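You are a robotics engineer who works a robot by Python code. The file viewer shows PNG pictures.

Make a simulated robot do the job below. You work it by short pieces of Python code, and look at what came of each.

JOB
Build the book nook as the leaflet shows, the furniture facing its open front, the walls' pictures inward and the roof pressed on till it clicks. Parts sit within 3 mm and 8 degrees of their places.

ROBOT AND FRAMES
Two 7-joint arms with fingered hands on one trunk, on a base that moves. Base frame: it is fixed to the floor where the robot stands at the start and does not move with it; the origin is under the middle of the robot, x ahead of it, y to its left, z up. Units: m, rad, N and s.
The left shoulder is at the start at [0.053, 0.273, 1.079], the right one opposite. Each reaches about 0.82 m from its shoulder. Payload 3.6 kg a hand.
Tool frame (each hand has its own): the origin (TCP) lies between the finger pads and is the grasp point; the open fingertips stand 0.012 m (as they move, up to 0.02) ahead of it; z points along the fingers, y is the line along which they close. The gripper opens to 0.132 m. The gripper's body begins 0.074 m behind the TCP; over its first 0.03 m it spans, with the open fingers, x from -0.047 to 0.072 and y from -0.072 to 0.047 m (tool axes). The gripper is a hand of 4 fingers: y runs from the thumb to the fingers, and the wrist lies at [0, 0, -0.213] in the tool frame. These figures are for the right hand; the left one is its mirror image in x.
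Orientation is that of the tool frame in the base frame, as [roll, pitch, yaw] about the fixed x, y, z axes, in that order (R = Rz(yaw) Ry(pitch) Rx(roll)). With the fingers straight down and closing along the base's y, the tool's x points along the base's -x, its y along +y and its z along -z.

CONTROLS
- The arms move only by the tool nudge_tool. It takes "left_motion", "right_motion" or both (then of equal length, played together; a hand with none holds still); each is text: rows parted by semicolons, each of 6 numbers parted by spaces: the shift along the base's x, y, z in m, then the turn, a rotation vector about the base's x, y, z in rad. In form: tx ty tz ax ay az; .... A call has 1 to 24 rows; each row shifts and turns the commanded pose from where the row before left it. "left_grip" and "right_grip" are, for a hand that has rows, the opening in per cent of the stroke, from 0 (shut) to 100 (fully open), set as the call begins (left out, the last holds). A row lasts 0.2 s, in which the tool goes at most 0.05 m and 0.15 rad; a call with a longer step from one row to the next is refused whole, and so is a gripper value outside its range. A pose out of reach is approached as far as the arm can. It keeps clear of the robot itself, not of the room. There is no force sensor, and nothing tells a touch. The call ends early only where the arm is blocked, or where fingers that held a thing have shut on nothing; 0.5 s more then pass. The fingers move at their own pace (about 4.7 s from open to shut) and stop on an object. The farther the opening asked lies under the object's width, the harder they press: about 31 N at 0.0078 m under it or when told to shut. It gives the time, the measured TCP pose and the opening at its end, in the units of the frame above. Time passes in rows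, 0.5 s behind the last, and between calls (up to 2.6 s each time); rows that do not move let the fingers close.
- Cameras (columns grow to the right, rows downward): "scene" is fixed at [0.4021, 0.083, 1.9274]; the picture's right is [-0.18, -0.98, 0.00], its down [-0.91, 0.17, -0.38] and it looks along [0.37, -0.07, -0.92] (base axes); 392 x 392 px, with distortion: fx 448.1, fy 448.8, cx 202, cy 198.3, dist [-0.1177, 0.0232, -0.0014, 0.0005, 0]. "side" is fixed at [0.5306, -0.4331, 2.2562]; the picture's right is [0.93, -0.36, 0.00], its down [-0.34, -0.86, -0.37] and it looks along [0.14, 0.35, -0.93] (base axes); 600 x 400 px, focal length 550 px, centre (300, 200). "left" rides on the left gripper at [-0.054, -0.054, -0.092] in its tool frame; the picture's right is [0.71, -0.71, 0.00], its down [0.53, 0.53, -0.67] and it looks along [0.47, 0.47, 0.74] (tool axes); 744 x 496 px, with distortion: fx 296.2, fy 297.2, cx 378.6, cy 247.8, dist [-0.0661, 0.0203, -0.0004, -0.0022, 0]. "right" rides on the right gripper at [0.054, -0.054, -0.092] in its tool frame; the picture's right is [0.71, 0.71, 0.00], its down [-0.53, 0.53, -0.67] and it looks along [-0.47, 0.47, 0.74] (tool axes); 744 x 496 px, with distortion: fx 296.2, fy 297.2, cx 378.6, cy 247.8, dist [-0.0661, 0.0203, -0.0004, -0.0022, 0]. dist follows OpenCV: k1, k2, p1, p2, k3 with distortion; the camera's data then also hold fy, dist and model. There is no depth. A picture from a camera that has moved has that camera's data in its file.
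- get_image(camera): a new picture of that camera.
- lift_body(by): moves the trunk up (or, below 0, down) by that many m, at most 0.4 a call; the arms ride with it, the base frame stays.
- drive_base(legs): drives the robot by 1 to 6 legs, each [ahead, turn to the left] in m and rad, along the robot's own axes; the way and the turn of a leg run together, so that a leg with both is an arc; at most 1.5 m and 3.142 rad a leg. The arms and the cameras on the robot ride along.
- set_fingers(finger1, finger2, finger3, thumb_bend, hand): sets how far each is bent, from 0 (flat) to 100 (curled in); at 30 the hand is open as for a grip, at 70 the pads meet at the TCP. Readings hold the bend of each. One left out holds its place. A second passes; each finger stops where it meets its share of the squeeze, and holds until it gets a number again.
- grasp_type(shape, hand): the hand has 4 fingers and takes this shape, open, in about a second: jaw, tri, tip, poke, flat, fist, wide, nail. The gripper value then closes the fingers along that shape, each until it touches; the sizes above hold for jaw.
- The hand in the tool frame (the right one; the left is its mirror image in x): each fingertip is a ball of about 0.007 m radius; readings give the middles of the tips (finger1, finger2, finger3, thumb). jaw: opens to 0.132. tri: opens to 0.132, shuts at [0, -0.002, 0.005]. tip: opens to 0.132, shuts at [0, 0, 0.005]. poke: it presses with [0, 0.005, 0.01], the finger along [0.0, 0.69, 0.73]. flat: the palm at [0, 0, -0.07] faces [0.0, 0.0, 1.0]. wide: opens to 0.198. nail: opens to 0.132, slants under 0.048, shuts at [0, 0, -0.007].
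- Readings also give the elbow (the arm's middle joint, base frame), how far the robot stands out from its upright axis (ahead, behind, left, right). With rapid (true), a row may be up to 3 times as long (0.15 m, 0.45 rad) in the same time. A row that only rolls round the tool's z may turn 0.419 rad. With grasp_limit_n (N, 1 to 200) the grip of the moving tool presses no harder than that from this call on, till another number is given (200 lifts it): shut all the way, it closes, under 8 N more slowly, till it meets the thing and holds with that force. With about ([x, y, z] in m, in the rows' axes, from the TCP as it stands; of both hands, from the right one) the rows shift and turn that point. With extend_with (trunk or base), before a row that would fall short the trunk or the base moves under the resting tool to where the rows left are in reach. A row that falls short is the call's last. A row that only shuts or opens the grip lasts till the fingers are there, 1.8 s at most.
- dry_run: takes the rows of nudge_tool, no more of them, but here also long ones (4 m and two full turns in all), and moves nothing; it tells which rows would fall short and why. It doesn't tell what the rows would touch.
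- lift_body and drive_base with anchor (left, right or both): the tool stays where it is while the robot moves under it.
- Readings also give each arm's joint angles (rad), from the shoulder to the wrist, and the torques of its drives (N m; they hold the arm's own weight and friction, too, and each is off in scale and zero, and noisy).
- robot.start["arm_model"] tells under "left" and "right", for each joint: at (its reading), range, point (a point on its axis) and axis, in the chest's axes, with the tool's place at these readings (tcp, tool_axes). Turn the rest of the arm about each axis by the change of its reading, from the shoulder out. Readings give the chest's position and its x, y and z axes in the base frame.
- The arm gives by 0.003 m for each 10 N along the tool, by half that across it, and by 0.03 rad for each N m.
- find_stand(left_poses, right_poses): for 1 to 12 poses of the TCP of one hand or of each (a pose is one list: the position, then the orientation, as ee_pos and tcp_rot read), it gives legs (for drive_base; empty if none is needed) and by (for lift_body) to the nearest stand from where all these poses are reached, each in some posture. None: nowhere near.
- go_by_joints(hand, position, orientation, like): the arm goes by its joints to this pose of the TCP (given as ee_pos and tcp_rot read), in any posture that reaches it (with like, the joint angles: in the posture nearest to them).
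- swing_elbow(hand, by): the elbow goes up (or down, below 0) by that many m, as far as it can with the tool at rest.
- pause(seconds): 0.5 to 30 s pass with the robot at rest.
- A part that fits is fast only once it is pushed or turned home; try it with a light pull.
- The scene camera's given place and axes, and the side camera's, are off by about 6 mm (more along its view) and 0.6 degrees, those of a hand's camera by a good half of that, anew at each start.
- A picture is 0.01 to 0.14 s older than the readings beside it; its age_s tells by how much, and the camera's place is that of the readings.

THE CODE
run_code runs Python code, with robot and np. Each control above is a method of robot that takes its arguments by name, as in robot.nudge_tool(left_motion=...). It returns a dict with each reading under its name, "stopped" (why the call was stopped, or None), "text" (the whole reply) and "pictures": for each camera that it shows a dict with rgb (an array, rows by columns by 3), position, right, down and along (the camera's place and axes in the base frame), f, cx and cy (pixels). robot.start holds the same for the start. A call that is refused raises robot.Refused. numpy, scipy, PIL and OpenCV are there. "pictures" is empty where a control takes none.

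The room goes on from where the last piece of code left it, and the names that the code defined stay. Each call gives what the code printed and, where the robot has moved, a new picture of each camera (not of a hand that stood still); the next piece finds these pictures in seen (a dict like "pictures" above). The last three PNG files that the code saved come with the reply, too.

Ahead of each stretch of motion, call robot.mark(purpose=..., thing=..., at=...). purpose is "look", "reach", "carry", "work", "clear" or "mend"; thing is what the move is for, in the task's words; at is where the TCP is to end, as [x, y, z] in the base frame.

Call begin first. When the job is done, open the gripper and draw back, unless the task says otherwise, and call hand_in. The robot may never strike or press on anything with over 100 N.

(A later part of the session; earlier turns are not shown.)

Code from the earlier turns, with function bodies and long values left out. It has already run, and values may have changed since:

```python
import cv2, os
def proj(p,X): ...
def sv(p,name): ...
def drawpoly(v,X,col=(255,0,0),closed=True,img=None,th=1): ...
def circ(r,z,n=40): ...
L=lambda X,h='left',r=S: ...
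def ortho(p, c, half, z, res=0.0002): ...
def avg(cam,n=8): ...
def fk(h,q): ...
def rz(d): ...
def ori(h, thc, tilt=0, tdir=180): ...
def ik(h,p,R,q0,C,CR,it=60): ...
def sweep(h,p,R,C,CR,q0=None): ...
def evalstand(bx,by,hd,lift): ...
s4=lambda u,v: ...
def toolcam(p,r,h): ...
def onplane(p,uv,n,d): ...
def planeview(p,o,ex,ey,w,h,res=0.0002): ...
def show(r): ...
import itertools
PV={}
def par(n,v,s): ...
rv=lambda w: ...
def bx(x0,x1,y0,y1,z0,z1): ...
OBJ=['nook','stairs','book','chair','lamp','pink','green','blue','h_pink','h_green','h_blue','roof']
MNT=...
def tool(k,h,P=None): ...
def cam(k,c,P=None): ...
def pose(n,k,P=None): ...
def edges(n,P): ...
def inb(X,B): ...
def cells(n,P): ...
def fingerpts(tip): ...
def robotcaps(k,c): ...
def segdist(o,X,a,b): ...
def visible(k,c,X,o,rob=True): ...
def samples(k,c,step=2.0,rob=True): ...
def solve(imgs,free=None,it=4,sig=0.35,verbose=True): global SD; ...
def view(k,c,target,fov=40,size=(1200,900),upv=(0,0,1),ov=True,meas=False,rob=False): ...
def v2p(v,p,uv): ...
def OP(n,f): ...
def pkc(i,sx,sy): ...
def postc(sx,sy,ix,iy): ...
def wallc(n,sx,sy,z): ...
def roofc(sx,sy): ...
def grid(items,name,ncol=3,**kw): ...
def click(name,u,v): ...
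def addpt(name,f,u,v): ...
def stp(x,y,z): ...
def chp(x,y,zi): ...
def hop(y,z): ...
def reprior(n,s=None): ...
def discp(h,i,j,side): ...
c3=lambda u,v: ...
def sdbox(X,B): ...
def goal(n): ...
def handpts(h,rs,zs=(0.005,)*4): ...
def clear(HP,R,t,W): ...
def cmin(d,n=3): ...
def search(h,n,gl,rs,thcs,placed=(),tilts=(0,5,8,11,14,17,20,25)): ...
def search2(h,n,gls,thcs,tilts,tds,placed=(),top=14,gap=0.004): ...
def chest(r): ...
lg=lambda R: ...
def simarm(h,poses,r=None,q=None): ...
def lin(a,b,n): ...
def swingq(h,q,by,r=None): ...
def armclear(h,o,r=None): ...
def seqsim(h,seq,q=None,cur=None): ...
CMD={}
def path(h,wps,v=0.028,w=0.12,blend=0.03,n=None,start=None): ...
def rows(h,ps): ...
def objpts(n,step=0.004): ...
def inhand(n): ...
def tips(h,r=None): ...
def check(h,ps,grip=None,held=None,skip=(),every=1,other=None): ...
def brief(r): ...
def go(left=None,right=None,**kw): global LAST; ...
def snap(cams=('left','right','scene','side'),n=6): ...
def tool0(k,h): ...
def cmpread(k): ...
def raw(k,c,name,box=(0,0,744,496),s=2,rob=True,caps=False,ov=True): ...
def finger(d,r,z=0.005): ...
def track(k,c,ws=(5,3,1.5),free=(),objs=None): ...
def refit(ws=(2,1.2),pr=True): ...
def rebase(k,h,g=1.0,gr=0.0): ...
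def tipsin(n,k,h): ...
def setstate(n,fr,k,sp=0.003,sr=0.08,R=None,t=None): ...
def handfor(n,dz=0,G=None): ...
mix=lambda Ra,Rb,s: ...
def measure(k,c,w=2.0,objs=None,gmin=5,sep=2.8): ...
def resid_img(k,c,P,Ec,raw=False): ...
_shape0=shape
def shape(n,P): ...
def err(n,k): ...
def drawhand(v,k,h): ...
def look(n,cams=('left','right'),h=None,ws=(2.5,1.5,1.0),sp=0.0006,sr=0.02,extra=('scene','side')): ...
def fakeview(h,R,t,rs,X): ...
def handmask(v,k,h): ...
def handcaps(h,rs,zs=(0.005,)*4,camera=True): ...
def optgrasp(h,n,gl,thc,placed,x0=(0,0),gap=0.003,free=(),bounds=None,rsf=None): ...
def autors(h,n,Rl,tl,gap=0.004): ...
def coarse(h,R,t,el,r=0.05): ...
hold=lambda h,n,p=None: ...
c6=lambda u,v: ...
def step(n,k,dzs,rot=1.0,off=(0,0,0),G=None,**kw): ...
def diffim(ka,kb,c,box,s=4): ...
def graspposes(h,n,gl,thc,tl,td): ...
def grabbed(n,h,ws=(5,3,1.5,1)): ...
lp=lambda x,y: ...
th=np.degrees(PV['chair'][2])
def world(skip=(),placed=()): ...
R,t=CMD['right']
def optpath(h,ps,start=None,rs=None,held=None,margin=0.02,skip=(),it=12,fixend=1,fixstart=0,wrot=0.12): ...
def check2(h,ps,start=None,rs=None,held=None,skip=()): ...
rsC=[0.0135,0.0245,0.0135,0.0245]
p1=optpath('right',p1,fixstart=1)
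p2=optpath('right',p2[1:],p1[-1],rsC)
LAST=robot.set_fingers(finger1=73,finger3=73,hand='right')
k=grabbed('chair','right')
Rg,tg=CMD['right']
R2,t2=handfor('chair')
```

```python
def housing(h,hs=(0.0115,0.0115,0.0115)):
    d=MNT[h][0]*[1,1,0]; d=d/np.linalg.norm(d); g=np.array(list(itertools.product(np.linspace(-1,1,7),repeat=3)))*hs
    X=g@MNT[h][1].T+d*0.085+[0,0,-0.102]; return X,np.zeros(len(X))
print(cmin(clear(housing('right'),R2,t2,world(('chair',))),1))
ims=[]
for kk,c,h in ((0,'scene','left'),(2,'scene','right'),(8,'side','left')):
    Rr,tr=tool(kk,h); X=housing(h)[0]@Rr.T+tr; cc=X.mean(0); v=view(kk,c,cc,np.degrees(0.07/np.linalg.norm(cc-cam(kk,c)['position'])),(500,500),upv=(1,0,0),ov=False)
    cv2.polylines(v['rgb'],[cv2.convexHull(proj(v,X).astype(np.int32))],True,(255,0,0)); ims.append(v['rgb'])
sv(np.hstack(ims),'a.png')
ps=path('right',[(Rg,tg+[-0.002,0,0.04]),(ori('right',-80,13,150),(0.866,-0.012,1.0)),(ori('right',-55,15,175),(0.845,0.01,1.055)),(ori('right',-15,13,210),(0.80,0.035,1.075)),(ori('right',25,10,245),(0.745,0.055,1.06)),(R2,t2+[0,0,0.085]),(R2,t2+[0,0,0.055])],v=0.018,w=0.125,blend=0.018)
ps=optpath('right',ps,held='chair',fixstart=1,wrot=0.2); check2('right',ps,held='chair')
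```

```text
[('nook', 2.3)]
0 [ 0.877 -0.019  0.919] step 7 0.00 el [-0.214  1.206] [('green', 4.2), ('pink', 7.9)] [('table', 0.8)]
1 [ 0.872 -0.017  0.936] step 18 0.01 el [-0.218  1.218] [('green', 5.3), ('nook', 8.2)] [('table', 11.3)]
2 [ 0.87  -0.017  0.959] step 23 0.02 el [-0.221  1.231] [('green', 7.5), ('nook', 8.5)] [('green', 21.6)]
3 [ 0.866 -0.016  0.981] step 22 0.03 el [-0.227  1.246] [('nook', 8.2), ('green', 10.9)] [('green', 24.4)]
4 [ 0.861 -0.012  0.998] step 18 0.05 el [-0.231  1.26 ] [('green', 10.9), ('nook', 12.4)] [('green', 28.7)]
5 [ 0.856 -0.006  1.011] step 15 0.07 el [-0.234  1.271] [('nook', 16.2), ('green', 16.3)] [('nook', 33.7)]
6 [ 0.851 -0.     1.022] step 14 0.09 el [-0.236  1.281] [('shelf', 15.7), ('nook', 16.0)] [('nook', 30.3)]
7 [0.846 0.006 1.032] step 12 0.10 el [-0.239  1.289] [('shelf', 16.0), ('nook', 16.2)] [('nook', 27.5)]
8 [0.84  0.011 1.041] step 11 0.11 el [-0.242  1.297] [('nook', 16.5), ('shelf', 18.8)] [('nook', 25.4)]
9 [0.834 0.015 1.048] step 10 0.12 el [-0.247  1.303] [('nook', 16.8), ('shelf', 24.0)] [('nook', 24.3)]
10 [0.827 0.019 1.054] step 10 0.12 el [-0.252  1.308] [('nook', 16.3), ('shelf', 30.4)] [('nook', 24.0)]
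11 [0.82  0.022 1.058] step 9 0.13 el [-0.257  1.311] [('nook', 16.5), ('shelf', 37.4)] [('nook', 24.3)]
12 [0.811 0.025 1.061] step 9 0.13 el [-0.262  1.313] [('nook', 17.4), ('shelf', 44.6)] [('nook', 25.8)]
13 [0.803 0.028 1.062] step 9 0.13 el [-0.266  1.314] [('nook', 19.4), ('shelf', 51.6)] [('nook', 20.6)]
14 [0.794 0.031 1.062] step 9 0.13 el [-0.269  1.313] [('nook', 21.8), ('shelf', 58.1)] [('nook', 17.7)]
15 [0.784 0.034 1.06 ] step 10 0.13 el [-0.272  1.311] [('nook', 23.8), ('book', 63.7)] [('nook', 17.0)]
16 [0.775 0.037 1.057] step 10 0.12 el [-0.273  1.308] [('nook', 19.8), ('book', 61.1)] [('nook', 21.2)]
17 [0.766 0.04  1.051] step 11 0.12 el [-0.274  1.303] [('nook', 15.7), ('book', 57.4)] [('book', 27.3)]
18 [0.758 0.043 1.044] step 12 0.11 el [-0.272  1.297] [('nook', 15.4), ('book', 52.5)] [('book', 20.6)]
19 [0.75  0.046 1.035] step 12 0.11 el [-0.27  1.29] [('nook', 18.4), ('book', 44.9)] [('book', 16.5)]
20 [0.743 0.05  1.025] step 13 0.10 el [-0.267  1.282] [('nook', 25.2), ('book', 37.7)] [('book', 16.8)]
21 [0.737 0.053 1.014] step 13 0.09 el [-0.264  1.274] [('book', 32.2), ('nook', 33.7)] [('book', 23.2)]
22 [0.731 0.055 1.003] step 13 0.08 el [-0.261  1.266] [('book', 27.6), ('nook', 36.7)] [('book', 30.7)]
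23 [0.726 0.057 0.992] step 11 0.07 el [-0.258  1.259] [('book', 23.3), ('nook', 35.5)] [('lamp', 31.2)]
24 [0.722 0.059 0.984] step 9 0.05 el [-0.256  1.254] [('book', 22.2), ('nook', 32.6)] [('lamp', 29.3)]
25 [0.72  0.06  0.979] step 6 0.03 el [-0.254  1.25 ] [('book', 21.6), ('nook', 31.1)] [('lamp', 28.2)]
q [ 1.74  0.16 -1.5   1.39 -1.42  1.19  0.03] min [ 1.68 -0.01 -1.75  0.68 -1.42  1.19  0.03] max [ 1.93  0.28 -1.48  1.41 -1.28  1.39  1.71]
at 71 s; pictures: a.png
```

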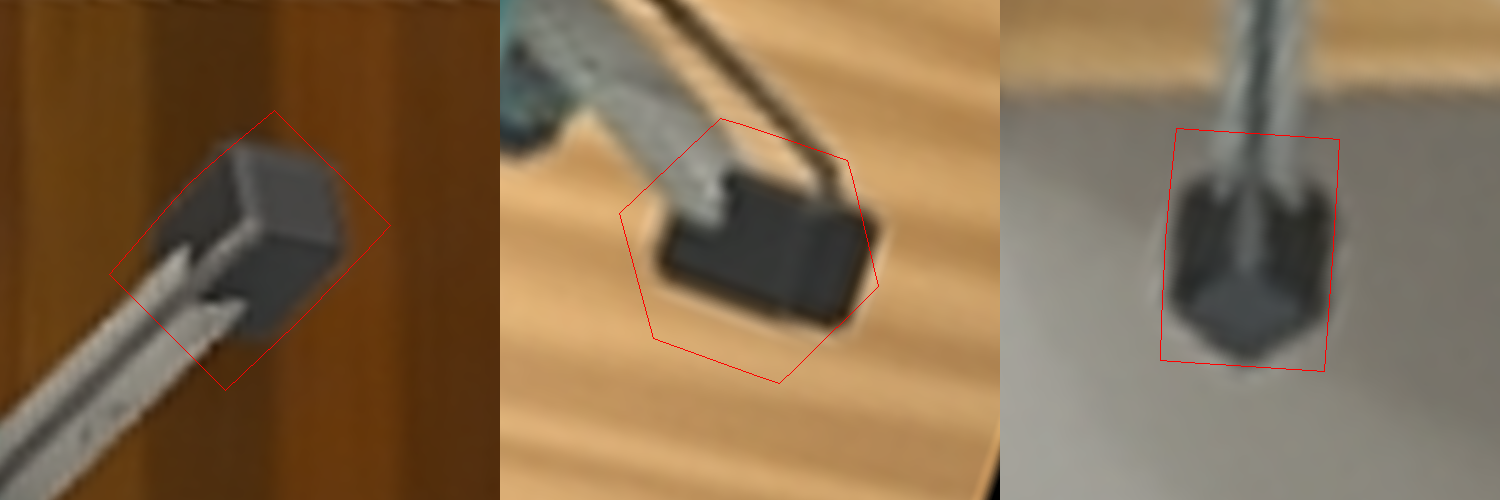

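```python
def resample(h,ps,n,start=None):
    P=[CMD[h] if start is None else start]+list(ps); out=[]
    for s in np.linspace(0,len(ps),n+1)[1:]:
        i=min(int(s),len(ps)-1); f=s-i; out.append((mix(P[i][0],P[i+1][0],f),P[i][1]+(P[i+1][1]-P[i][1])*f))
    return out
ps=resample('right',ps,24)
print(robot.dry_run(right_motion=rows('right',ps))['text'][:200])
robot.mark(purpose="carry",thing="armchair",at=list(t2))
k0=k; go(right=ps)
k=look('chair',ws=(4,3,1.5,1),sp=0.002,sr=0.04); rebase(k,'right',0); tn=goal('chair')[1]; print(tipsin('chair',k,'right'))
tc_=pose('chair',k)[1]
grid([(k,'left',tc_+[0,0,.01],0.045),(k,'right',tc_+[0,0,.01],0.045)],'a',ncol=2,size=(800,800),ov=True,rob=True); sv(diffim(k0,k,'right',(310,140,450,280),5),'b.png')
```

```text
every row is in reach
right fingertips at the last pose, as now bent (base frame): [[0.728, 0.06, 0.974], [0.719, 0.035, 0.97], [0.711, 0.06, 0.974], [0.72, 0.084, 0.978]]
t 75.9 stopped: None chest z 1.2
left pos [0.6202, 0.2106, 1.1543] err mm [ 0.2  0.6 -0.7] rot [-0.004  0.002 -0.003] w 0.0271 bend [56.0, 56.0, 56.0, 56.0] tips r [0.0287 0.0299 0.03   0.0295] z [0.0052 0.006  0.0048 0.0047] el [0.5329, 0.3603, 1.4457]
right pos [0.7175, 0.0596, 0.9782] err mm [-2.7 -0.2 -0.8] rot [0.003 0.008 0.004] w 0.0104 bend [70.0, 59.0, 69.0, 59.0] tips r [0.0075 0.0246 0.0093 0.0245] z [0.0047 0.0051 0.0051 0.0043] el [0.6929, -0.255, 1.2454]
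{"right joints allow a turn about the tool's z of": [2.967, -2.967]}
shot 28
{(28, 'left'): (645, 0.12), (28, 'right'): (1418, 0.16)}
moved in right [ 1.49 -0.51 -0.81] [0.41 1.07 0.6 ] sd [0.09 0.07 0.1  2.31 2.18 3.23]
chair off goal mm [ 0.6   1.34 55.15] rot deg [ 0.68 -0.72 -0.7 ]
rebase right [-0.7  0.8 -0.8] [0.0048 0.0043 0.0009]
[[ 0.0183  0.0009  0.0385]
 [ 0.0107 -0.0233  0.0347]
 [ 0.0015  0.0006  0.0382]
 [ 0.0111  0.0252  0.0425]]
at 76 s; pictures: scene, right, side, a.png, b.png
```

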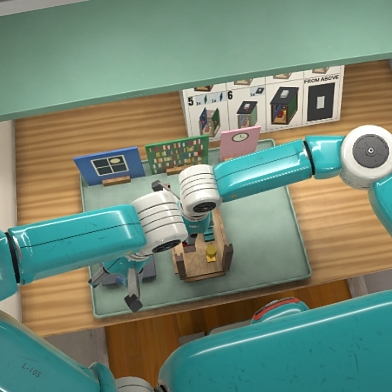

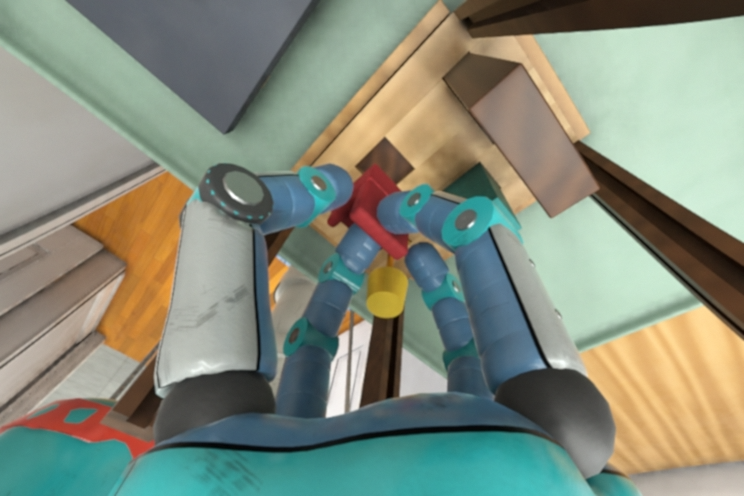

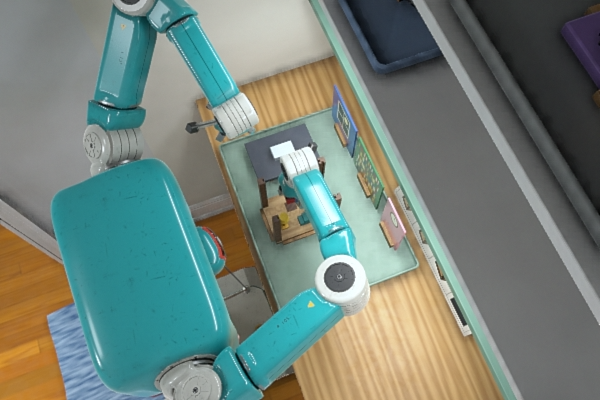

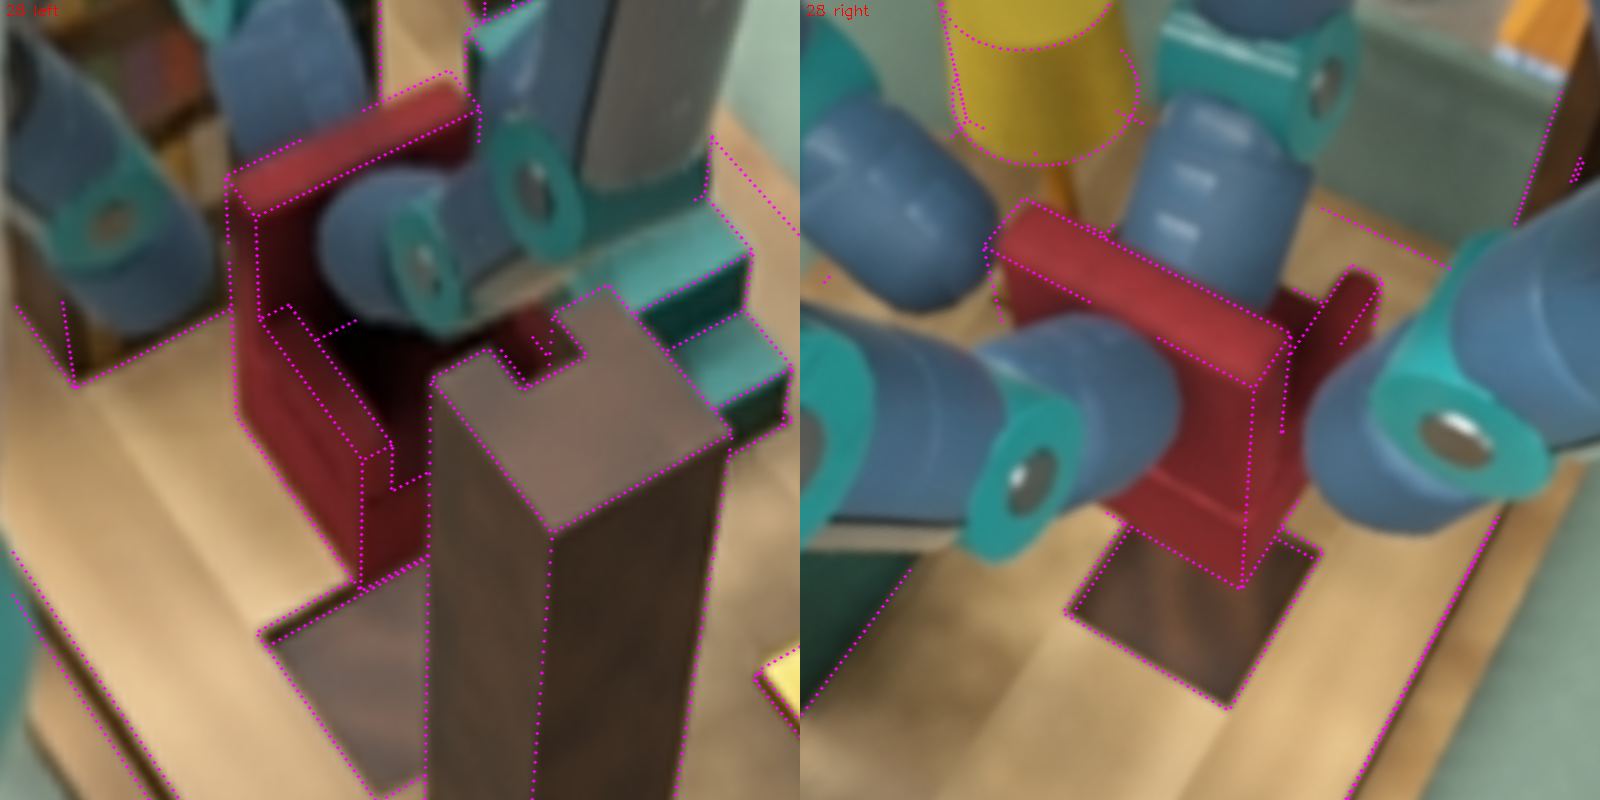

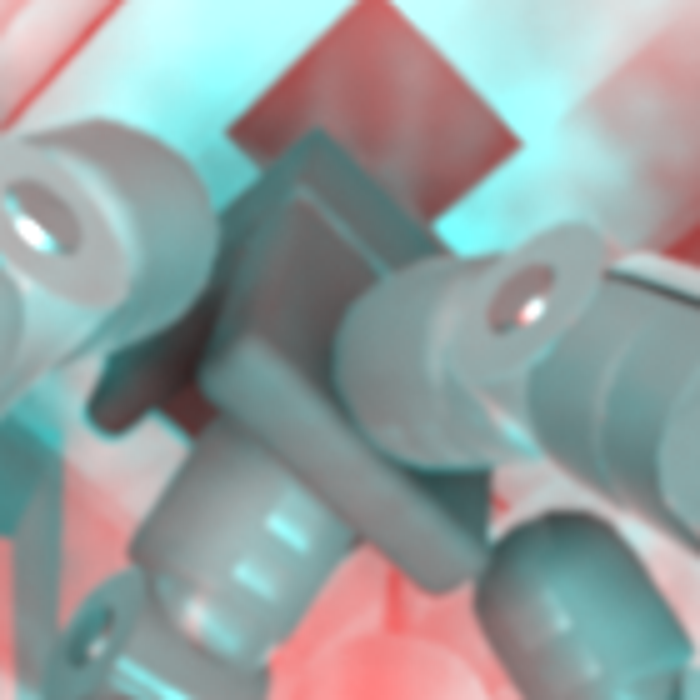

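```python
rebase(k,'right',1,1); G=(rv(np.radians([-0.5,-0.6,0]))@goal('chair')[0],tn); R2,t2=handfor('chair',G=G)
ps=path('right',[(R2,t2+[0,0,0.035]),(R2,t2+[0,0,0.0068])],v=0.01,blend=0.008)
check2('right',ps,held='chair'); print(cmin(clear(housing('right'),R2,t2,world(('chair',))),1))
k0=k; go(right=ps)
k=look('chair',ws=(1.2,1),sp=0.0002,sr=0.003,extra=()); rebase(k,'right',0)
grid([(k,'left',tn+[0,0,.005],0.03),(k,'right',tn+[0,0,.005],0.03)],'a',ncol=2,size=(700,700),ov=True,rob=True)
```

```text
rebase right [-0.7  0.8 -0.8] [0.0048 0.0043 0.0009]
0 [0.719 0.061 0.975] step 4 0.00 el [-0.254  1.245] [('book', 20.1), ('nook', 27.9)] [('lamp', 29.2)]
1 [0.719 0.06  0.968] step 7 0.01 el [-0.252  1.241] [('book', 16.9), ('nook', 21.5)] [('stairs', 28.4)]
2 [0.719 0.06  0.959] step 9 0.01 el [-0.249  1.236] [('book', 12.4), ('nook', 13.8)] [('stairs', 25.6)]
3 [0.719 0.06  0.949] step 9 0.00 el [-0.248  1.231] [('nook', 7.4), ('book', 9.7)] [('nook', 21.2)]
4 [0.719 0.06  0.94 ] step 9 0.00 el [-0.247  1.226] [('nook', 3.3), ('book', 9.5)] [('nook', 12.1)]
5 [0.719 0.06  0.933] step 7 0.00 el [-0.246  1.221] [('nook', 2.6), ('book', 9.5)] [('nook', 5.0)]
6 [0.719 0.06  0.93 ] step 4 0.00 el [-0.246  1.219] [('nook', 2.6), ('book', 9.4)] [('nook', 1.5)]
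q [ 1.67  0.11 -1.56  1.34 -1.48  1.15  0.  ] min [ 1.67  0.11 -1.56  1.34 -1.48  1.15  0.  ] max [ 1.73  0.16 -1.5   1.38 -1.43  1.19  0.02]
[('nook', 4.9)]
t 77.5 stopped: None chest z 1.2
left pos [0.6204, 0.2105, 1.1542] err mm [ 0.4  0.5 -0.8] rot [-0.004  0.002 -0.003] w 0.0271 bend [56.0, 56.0, 56.0, 56.0] tips r [0.0287 0.0299 0.03   0.0295] z [0.0052 0.006  0.0048 0.0047] el [0.5329, 0.3603, 1.4457]
right pos [0.7192, 0.0604, 0.9303] err mm [0.2 0.1 0.4] rot [-0.005 -0.001 -0.   ] w 0.0104 bend [70.0, 59.0, 69.0, 59.0] tips r [0.0075 0.0246 0.0093 0.0245] z [0.0047 0.0051 0.0051 0.0043] el [0.6941, -0.2439, 1.2213]
{"right joints allow a turn about the tool's z of": [2.967, -2.967]}
shot 29
{(29, 'left'): (580, 0.12), (29, 'right'): (1248, 0.22)}
moved in right [-0.03  0.1   0.01] [0.03 0.08 0.05] sd [0.07 0.06 0.1  1.86 1.75 2.32]
chair off goal mm [ 0.53 -0.09  7.99] rot deg [-0.66 -0.76 -0.14]
rebase right [0.5 0.1 1.2] [-0.0033 -0.0016 -0.0013]
at 78 s; pictures: scene, right, side, a.png
```

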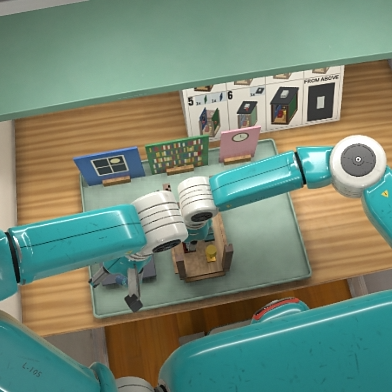

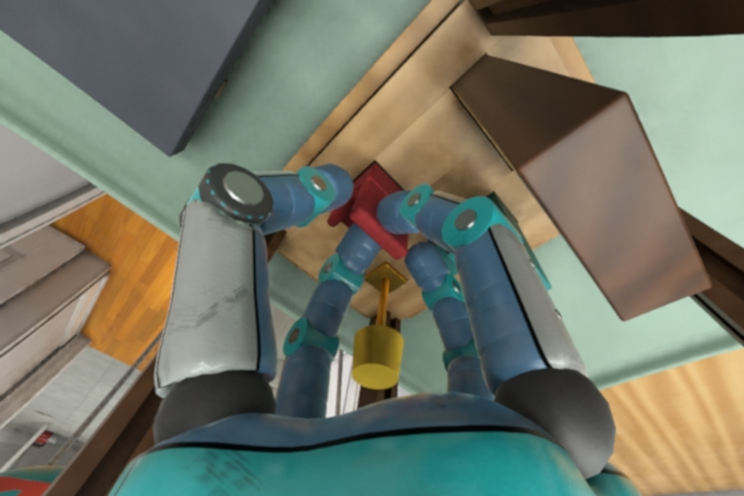

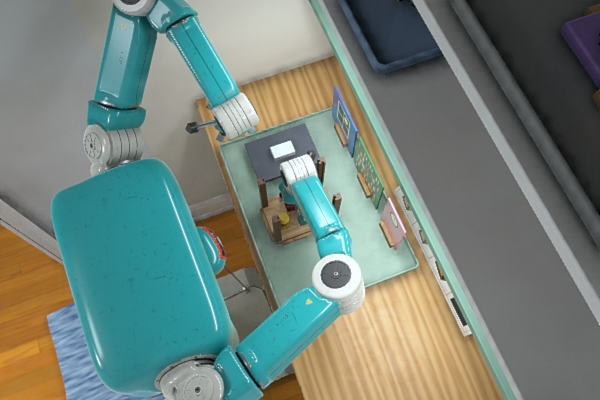

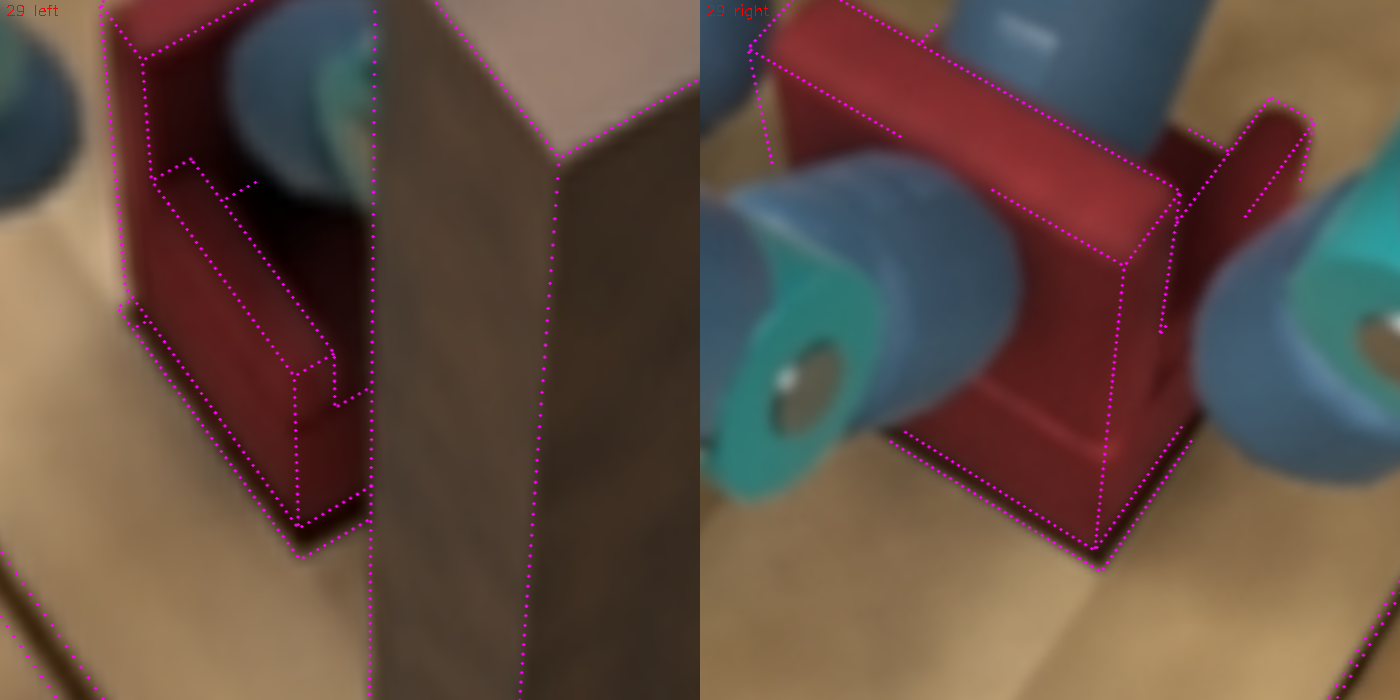

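```python
import inspect
print(k, CMD['right'][1], CMD['left'][1])
brief(LAST)
```

```text
29 [0.719  0.0603 0.9299] [0.62  0.21  1.155]
t 77.5 stopped: None chest z 1.2
left pos [0.6204, 0.2105, 1.1542] err mm [ 0.4  0.5 -0.8] rot [-0.004  0.002 -0.003] w 0.0271 bend [56.0, 56.0, 56.0, 56.0] tips r [0.0287 0.0299 0.03   0.0295] z [0.0052 0.006  0.0048 0.0047] el [0.5329, 0.3603, 1.4457]
right pos [0.7192, 0.0604, 0.9303] err mm [0.2 0.1 0.4] rot [-0.005 -0.001 -0.   ] w 0.0104 bend [70.0, 59.0, 69.0, 59.0] tips r [0.0075 0.0246 0.0093 0.0245] z [0.0047 0.0051 0.0051 0.0043] el [0.6941, -0.2439, 1.2213]
{"right joints allow a turn about the tool's z of": [2.967, -2.967]}
at 78 s; pictures: none, as the robot has not moved
```

```python
r=step('chair',k,(0.0068,0.0052,0.0036,0.0018,0.0),rot=0)
k=look('chair',sp=0.0002,sr=0.003)
tn=goal('chair')[1]
grid([(k,'left',tn+[0,0,0.02],0.05),(k,'right',tn+[0,0,0.02],0.05)],'a.png',ncol=2,size=600)
print(LAST.keys())
```

```text
rebase right [0.5 0.1 1.2] [-0.0033 -0.0016 -0.0013]
t 78.8 stopped: None chest z 1.2
left pos [0.6203, 0.2105, 1.1543] err mm [ 0.3  0.5 -0.7] rot [-0.004  0.002 -0.003] w 0.0271 bend [56.0, 56.0, 56.0, 56.0] tips r [0.0287 0.0299 0.03   0.0295] z [0.0052 0.006  0.0048 0.0047] el [0.5329, 0.3603, 1.4457]
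right pos [0.72, 0.0593, 0.9229] err mm [ 1.1 -1.2 -0.2] rot [-0.001  0.001  0.001] w 0.0104 bend [70.0, 59.0, 69.0, 59.0] tips r [0.0083 0.0246 0.0093 0.0245] z [0.0037 0.0051 0.0051 0.0043] el [0.6958, -0.247, 1.2163]
{"right joints allow a turn about the tool's z of": [2.967, -2.967]}
shot 30
{(30, 'left'): (572, 0.11), (30, 'right'): (946, 0.19)}
moved in right [-0.24 -0.23 -0.36] [ 0.17 -0.24  0.01] sd [0.1  0.08 0.11 2.28 2.04 2.38]
chair off goal mm [-0.17 -0.77  0.2 ] rot deg [-0.49 -0.47 -0.13]
Traceback (most recent call last):
  File "code74", line 4, in <module>
    grid([(k,'left',tn+[0,0,0.02],0.05),(k,'right',tn+[0,0,0.02],0.05)],'a.png',ncol=2,size=600)
    ~~~~^^^^^^^^^^^^^^^^^^^^^^^^^^^^^^^^^^^^^^^^^^^^^^^^^^^^^^^^^^^^^^^^^^^^^^^^^^^^^^^^^^^^^^^^
  File "code14", line 7, in grid
    p=cam(k,c); d=np.linalg.norm(np.array(tg)-p['position']); v=view(k,c,tg,np.degrees(2*np.arctan(half/d)),kw.get('size',(500,500)),ov=kw.get('ov',False),rob=kw.get('rob',False))
                                                                ~~~~^^^^^^^^^^^^^^^^^^^^^^^^^^^^^^^^^^^^^^^^^^^^^^^^^^^^^^^^^^^^^^^^^^^^^^^^^^^^^^^^^^^^^^^^^^^^^^^^^^^^^^^^^^^^^^^
  File "code13", line 230, in view
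    p=cam(k,c); v=virt(p,target,upv,fov,size); v['src']=p
                  ~~~~^^^^^^^^^^^^^^^^^^^^^^^
  File "code2", line 36, in virt
    f=size[0]/2/np.tan(np.radians(fov/2))
      ~~~~^^^
TypeError: 'int' object is not subscriptable
at 79 s; pictures: scene, right, side
```

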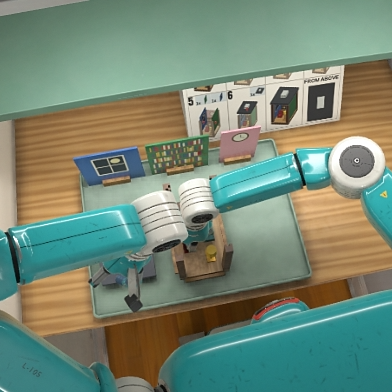

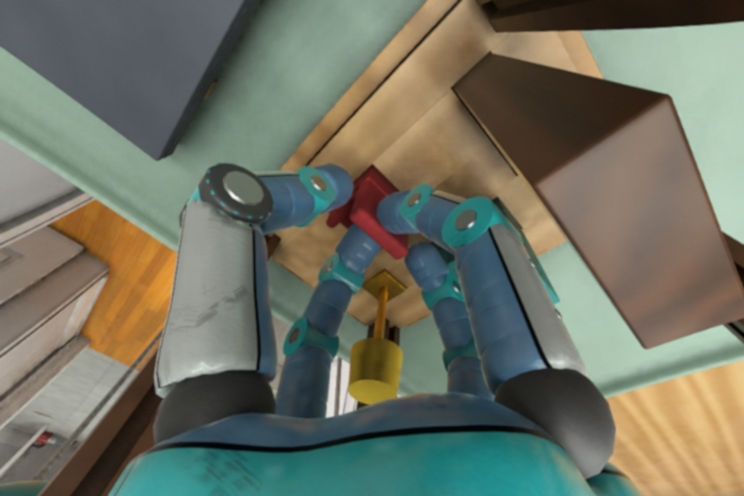

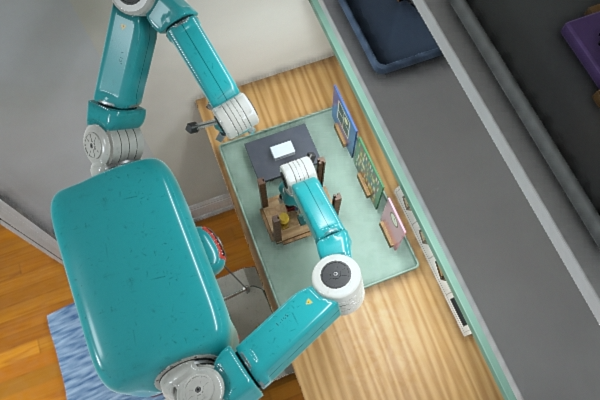

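```python
grid([(k,'left',tn+[0,0,0.02],0.05),(k,'right',tn+[0,0,0.02],0.05)],'a.png',ncol=2,size=(600,600))
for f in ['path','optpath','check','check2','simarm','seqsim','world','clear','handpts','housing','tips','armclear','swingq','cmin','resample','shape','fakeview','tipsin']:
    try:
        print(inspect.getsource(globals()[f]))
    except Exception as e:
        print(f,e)
```

```text
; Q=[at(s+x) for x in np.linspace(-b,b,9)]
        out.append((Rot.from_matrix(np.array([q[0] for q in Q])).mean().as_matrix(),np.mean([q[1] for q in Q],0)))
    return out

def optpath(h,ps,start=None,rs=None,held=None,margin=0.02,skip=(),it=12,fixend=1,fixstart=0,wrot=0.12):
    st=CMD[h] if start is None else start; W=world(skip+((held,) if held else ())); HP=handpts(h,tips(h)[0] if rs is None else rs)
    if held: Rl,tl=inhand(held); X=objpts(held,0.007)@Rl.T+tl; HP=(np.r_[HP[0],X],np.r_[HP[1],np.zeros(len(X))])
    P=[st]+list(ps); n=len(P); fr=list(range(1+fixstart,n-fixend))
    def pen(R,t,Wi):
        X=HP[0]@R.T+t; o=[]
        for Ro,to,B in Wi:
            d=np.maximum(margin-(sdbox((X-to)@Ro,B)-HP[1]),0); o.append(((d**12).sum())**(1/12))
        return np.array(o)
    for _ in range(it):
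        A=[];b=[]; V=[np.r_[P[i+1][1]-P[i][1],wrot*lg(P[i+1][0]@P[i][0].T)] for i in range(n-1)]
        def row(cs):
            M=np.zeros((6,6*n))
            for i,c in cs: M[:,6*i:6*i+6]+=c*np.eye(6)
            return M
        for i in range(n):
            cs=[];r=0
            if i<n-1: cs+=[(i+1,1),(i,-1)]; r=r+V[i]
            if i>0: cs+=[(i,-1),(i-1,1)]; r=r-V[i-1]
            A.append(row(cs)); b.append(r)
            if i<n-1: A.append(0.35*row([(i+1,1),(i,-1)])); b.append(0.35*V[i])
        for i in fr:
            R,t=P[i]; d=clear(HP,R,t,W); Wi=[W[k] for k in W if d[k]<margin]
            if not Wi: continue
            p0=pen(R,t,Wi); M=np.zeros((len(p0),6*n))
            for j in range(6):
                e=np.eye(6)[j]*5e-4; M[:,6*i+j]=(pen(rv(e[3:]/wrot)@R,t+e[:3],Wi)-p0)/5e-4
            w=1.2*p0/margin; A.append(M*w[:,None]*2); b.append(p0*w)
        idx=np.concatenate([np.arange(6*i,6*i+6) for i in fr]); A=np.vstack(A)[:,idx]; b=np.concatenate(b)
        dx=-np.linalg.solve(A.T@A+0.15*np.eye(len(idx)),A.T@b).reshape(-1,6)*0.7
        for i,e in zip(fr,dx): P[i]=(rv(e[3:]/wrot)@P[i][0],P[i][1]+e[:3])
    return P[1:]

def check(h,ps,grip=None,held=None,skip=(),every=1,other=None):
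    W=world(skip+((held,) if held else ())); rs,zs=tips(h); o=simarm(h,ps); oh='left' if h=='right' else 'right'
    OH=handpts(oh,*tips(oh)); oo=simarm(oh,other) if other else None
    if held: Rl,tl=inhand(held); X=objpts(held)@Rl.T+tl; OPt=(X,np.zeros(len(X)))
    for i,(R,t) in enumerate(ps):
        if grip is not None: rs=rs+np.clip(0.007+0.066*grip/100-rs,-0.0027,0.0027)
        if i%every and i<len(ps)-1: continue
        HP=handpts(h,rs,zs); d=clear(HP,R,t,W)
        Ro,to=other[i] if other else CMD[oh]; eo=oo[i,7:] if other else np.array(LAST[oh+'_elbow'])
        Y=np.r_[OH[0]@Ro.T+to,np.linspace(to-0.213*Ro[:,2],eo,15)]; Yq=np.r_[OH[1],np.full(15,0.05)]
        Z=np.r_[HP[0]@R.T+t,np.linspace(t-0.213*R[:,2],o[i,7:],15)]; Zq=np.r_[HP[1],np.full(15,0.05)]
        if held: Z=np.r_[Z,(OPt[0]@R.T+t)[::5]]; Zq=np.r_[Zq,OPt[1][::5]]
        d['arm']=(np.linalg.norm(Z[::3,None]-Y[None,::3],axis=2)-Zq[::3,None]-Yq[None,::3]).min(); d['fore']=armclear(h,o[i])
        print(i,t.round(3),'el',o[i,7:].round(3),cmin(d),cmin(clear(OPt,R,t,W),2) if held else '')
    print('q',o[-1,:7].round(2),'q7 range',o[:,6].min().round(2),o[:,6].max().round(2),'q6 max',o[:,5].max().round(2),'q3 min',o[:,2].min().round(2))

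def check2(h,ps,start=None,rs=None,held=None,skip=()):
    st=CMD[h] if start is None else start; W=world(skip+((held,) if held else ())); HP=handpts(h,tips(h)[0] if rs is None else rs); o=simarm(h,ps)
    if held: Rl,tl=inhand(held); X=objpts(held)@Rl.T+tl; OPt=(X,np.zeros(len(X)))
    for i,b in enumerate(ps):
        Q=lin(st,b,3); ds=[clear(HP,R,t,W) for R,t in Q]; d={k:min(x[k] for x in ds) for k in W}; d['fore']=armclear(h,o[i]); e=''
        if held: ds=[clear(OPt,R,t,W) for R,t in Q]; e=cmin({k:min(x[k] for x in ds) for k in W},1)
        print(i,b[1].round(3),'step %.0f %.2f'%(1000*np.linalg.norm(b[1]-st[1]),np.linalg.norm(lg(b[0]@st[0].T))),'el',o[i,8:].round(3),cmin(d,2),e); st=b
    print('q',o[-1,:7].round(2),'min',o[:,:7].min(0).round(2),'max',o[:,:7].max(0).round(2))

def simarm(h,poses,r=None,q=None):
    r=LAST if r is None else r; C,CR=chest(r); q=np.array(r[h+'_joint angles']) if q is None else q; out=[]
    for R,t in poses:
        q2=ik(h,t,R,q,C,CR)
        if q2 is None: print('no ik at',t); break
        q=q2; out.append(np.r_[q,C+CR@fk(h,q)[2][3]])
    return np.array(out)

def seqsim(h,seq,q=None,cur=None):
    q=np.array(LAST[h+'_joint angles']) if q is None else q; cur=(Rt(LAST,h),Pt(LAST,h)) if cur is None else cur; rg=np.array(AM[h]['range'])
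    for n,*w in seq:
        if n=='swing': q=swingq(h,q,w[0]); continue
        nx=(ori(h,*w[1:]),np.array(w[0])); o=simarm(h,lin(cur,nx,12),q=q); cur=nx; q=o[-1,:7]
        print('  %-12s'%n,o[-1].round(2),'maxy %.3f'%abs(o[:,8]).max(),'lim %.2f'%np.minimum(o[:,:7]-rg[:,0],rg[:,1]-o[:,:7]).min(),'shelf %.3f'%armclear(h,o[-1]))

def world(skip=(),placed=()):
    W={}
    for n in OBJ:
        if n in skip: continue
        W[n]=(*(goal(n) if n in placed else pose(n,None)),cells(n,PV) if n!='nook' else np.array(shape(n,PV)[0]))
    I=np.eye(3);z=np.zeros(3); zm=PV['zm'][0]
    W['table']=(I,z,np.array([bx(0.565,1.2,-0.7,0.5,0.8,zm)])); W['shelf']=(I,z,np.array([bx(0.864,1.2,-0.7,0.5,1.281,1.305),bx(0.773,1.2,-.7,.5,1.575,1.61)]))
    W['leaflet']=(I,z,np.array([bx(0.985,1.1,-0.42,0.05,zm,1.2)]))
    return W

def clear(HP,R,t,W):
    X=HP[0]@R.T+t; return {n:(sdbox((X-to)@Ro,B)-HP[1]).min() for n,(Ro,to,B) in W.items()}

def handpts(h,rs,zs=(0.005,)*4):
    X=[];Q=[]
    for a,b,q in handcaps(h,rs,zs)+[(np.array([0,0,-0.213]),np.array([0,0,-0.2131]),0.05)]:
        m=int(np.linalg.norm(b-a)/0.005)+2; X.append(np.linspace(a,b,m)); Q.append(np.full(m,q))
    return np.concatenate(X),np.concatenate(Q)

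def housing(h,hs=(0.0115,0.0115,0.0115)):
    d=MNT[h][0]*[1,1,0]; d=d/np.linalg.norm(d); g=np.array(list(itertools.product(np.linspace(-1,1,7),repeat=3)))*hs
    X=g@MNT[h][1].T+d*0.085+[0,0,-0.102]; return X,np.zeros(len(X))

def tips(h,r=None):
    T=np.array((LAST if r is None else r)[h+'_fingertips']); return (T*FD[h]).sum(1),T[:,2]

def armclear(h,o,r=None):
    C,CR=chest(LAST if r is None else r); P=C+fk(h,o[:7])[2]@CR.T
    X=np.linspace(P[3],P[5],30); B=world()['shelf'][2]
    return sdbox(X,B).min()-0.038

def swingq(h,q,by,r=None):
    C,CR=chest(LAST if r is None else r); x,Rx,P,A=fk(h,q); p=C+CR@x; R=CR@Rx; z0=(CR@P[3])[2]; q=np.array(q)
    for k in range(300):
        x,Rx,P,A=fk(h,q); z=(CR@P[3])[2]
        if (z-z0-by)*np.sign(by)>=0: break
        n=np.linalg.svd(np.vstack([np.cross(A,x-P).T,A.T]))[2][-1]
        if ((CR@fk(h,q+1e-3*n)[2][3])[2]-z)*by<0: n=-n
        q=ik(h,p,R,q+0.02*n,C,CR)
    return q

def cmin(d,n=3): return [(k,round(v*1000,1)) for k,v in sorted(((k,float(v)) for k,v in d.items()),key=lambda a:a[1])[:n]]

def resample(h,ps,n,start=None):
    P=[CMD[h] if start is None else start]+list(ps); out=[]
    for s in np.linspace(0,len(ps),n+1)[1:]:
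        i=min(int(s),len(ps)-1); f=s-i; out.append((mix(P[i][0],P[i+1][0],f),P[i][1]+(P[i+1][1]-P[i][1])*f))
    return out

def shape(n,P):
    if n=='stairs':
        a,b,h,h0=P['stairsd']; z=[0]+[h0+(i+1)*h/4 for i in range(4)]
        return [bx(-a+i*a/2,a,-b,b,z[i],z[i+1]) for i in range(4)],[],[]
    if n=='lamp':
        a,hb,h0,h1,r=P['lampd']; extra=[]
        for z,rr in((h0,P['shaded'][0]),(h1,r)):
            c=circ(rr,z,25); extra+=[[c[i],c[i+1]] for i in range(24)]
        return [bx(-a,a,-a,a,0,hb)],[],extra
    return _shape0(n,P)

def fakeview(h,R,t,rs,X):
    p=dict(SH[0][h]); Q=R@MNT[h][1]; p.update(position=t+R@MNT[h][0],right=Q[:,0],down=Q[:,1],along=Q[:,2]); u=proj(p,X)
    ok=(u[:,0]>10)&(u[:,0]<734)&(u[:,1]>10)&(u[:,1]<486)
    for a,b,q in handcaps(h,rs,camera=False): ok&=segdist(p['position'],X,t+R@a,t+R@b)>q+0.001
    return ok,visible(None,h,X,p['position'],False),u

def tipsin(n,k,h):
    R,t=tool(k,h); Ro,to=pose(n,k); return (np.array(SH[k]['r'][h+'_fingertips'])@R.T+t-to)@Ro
at 79 s; pictures: a.png.png
```

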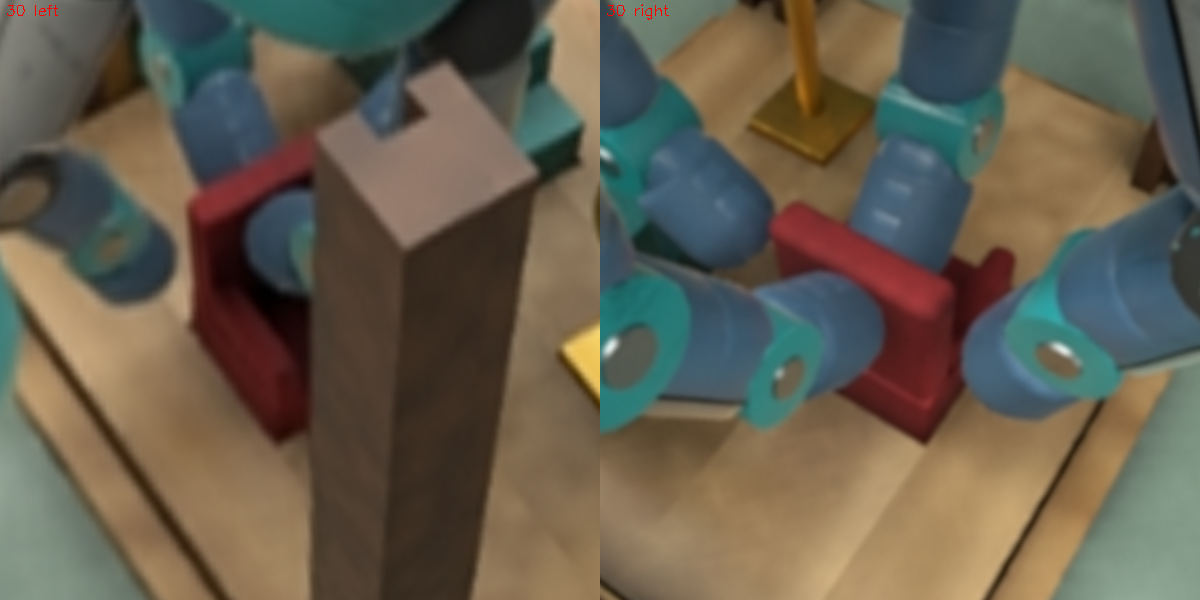

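```python
setstate('chair','world',k)
robot.mark(purpose='clear',thing='armchair',at=[0.72,0.059,1.08])
LAST=robot.set_fingers(hand='right',finger1=67,finger3=66); brief(LAST)
k=look('chair',sp=0.0005,sr=0.01)
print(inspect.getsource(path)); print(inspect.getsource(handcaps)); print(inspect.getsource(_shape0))
for n in OBJ: R,t=pose(n,None); print(n,t.round(4),lg(R).round(3))
print({k_:v.round(4) for k_,v in PV.items() if not k_.startswith('s') or k_ in('stairsd',)} )
```

```text
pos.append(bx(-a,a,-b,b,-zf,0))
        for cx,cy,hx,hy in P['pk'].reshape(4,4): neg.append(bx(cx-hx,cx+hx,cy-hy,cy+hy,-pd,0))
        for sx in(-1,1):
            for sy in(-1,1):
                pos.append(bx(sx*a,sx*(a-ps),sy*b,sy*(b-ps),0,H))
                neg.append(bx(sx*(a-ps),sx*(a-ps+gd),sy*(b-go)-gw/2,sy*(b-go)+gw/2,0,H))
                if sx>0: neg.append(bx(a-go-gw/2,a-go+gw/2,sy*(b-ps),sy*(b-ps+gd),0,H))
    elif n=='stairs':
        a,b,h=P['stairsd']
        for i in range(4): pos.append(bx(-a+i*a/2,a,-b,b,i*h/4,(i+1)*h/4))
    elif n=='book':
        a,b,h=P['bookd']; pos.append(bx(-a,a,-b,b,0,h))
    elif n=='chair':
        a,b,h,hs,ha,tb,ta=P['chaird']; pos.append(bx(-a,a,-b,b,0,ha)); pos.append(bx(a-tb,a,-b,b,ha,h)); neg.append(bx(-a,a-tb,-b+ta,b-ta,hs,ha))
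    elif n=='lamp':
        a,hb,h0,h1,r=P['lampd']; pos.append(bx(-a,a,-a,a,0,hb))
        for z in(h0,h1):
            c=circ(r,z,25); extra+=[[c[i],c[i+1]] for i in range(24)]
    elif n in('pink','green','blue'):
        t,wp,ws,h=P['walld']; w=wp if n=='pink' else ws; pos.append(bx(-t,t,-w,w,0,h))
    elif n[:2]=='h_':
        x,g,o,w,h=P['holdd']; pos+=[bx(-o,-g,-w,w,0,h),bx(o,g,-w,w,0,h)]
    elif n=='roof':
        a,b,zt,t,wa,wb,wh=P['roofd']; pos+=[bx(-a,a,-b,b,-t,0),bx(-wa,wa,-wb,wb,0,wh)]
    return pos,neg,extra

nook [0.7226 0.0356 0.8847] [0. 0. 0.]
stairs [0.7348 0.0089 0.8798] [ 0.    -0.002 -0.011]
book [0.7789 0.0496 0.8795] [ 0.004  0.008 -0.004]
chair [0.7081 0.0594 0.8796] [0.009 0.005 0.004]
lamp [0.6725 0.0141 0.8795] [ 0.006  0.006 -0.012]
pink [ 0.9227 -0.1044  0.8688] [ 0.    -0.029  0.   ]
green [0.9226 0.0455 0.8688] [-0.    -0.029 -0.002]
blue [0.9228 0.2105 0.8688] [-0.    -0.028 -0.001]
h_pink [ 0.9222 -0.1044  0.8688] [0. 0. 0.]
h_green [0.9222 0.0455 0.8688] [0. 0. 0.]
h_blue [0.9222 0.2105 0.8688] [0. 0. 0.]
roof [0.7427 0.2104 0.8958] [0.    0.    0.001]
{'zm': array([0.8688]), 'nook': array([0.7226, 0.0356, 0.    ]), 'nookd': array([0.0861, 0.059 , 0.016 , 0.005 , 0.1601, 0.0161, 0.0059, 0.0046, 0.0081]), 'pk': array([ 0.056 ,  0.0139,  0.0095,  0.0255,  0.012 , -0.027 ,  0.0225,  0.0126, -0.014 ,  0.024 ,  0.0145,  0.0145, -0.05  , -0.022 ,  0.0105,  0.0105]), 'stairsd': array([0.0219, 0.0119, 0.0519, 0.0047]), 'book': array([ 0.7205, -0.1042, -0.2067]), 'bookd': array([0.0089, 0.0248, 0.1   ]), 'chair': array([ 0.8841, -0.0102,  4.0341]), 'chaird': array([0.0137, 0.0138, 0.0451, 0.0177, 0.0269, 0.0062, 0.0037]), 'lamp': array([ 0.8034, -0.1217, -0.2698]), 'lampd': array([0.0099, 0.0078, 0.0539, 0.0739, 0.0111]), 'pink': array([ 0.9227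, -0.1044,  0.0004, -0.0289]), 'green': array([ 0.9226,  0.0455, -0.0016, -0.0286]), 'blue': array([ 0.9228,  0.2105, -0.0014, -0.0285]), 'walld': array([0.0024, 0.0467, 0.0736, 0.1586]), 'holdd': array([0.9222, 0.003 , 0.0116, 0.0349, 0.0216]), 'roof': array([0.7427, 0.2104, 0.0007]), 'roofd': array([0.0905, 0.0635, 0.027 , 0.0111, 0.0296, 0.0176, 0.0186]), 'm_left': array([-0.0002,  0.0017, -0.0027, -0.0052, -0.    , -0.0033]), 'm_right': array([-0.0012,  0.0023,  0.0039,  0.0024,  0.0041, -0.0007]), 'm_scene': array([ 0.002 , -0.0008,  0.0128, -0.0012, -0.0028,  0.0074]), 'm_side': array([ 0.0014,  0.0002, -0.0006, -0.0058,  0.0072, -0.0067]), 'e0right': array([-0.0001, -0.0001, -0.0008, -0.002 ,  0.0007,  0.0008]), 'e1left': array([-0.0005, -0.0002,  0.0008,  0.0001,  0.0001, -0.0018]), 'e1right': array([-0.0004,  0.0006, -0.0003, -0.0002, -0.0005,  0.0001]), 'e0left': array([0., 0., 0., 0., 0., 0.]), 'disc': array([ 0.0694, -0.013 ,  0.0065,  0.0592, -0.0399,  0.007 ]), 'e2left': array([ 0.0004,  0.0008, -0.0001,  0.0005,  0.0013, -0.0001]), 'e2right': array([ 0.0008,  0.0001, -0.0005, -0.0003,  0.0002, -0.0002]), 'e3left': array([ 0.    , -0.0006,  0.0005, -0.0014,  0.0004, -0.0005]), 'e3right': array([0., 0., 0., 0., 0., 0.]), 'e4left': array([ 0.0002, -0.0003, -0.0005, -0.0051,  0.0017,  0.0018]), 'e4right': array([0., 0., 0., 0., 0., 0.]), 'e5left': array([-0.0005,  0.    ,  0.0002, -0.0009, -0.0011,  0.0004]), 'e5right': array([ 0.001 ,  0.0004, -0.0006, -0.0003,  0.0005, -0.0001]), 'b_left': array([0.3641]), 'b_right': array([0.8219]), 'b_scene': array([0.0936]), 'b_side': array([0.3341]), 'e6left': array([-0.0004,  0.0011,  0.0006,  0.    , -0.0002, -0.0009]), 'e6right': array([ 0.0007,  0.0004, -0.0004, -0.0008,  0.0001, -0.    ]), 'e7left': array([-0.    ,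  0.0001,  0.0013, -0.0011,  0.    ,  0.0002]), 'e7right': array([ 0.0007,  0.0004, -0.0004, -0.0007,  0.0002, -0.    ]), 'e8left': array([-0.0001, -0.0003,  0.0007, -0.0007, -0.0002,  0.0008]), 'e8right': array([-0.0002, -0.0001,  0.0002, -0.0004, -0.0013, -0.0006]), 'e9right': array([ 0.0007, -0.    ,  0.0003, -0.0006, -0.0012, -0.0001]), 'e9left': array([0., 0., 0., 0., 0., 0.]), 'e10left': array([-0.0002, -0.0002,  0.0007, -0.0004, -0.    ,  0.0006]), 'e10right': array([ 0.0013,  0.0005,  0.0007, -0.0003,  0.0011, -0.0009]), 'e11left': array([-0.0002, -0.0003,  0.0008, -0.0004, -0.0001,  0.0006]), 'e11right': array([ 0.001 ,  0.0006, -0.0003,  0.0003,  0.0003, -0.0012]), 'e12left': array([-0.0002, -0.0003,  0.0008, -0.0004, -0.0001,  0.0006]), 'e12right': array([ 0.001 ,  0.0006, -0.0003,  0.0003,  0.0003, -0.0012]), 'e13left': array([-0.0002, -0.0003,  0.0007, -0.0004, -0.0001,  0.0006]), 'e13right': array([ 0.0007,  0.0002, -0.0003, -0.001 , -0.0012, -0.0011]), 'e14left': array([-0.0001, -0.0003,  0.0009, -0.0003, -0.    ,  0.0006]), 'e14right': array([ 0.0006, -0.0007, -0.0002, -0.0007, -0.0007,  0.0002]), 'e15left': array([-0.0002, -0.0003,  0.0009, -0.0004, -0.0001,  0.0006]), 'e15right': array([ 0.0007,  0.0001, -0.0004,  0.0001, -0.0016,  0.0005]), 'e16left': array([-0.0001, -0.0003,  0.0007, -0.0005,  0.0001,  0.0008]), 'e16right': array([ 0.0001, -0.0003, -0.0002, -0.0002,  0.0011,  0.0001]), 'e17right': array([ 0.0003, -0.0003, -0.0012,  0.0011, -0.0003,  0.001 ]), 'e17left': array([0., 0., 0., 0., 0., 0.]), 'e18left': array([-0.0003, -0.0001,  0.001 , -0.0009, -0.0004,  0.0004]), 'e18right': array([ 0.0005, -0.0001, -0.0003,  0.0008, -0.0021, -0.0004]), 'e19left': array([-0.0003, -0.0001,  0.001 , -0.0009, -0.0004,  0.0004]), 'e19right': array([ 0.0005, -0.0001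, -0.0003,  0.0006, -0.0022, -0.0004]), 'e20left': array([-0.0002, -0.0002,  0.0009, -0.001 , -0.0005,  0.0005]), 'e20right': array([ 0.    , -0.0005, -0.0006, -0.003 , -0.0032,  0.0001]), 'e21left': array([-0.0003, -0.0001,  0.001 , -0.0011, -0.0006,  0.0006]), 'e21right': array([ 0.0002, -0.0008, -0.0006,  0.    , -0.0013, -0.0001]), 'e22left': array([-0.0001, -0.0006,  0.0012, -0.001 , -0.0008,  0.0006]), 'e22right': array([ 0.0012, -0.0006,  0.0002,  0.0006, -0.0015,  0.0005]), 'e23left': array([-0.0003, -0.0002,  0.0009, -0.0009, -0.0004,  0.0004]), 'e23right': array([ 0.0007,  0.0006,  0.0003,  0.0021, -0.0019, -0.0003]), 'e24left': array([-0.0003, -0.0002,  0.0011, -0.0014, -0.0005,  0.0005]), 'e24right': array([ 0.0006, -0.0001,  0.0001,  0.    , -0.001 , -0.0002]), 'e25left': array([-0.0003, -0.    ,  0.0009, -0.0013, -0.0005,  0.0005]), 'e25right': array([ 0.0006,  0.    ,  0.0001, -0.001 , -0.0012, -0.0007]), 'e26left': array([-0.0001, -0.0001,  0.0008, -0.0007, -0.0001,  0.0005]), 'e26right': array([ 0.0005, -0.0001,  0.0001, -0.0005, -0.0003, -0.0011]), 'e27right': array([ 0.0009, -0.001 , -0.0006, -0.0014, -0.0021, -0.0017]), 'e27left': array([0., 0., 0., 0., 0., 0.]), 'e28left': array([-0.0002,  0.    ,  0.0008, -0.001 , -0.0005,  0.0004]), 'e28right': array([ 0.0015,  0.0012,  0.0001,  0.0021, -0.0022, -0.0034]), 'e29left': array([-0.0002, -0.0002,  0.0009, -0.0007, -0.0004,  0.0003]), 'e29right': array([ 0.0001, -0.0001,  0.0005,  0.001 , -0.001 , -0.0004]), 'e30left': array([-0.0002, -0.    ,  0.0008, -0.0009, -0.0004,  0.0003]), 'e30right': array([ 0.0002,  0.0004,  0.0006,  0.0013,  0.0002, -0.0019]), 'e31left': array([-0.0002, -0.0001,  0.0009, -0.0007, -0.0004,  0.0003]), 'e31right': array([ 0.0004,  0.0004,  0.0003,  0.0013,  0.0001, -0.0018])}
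at 80 s; pictures: scene, side
```

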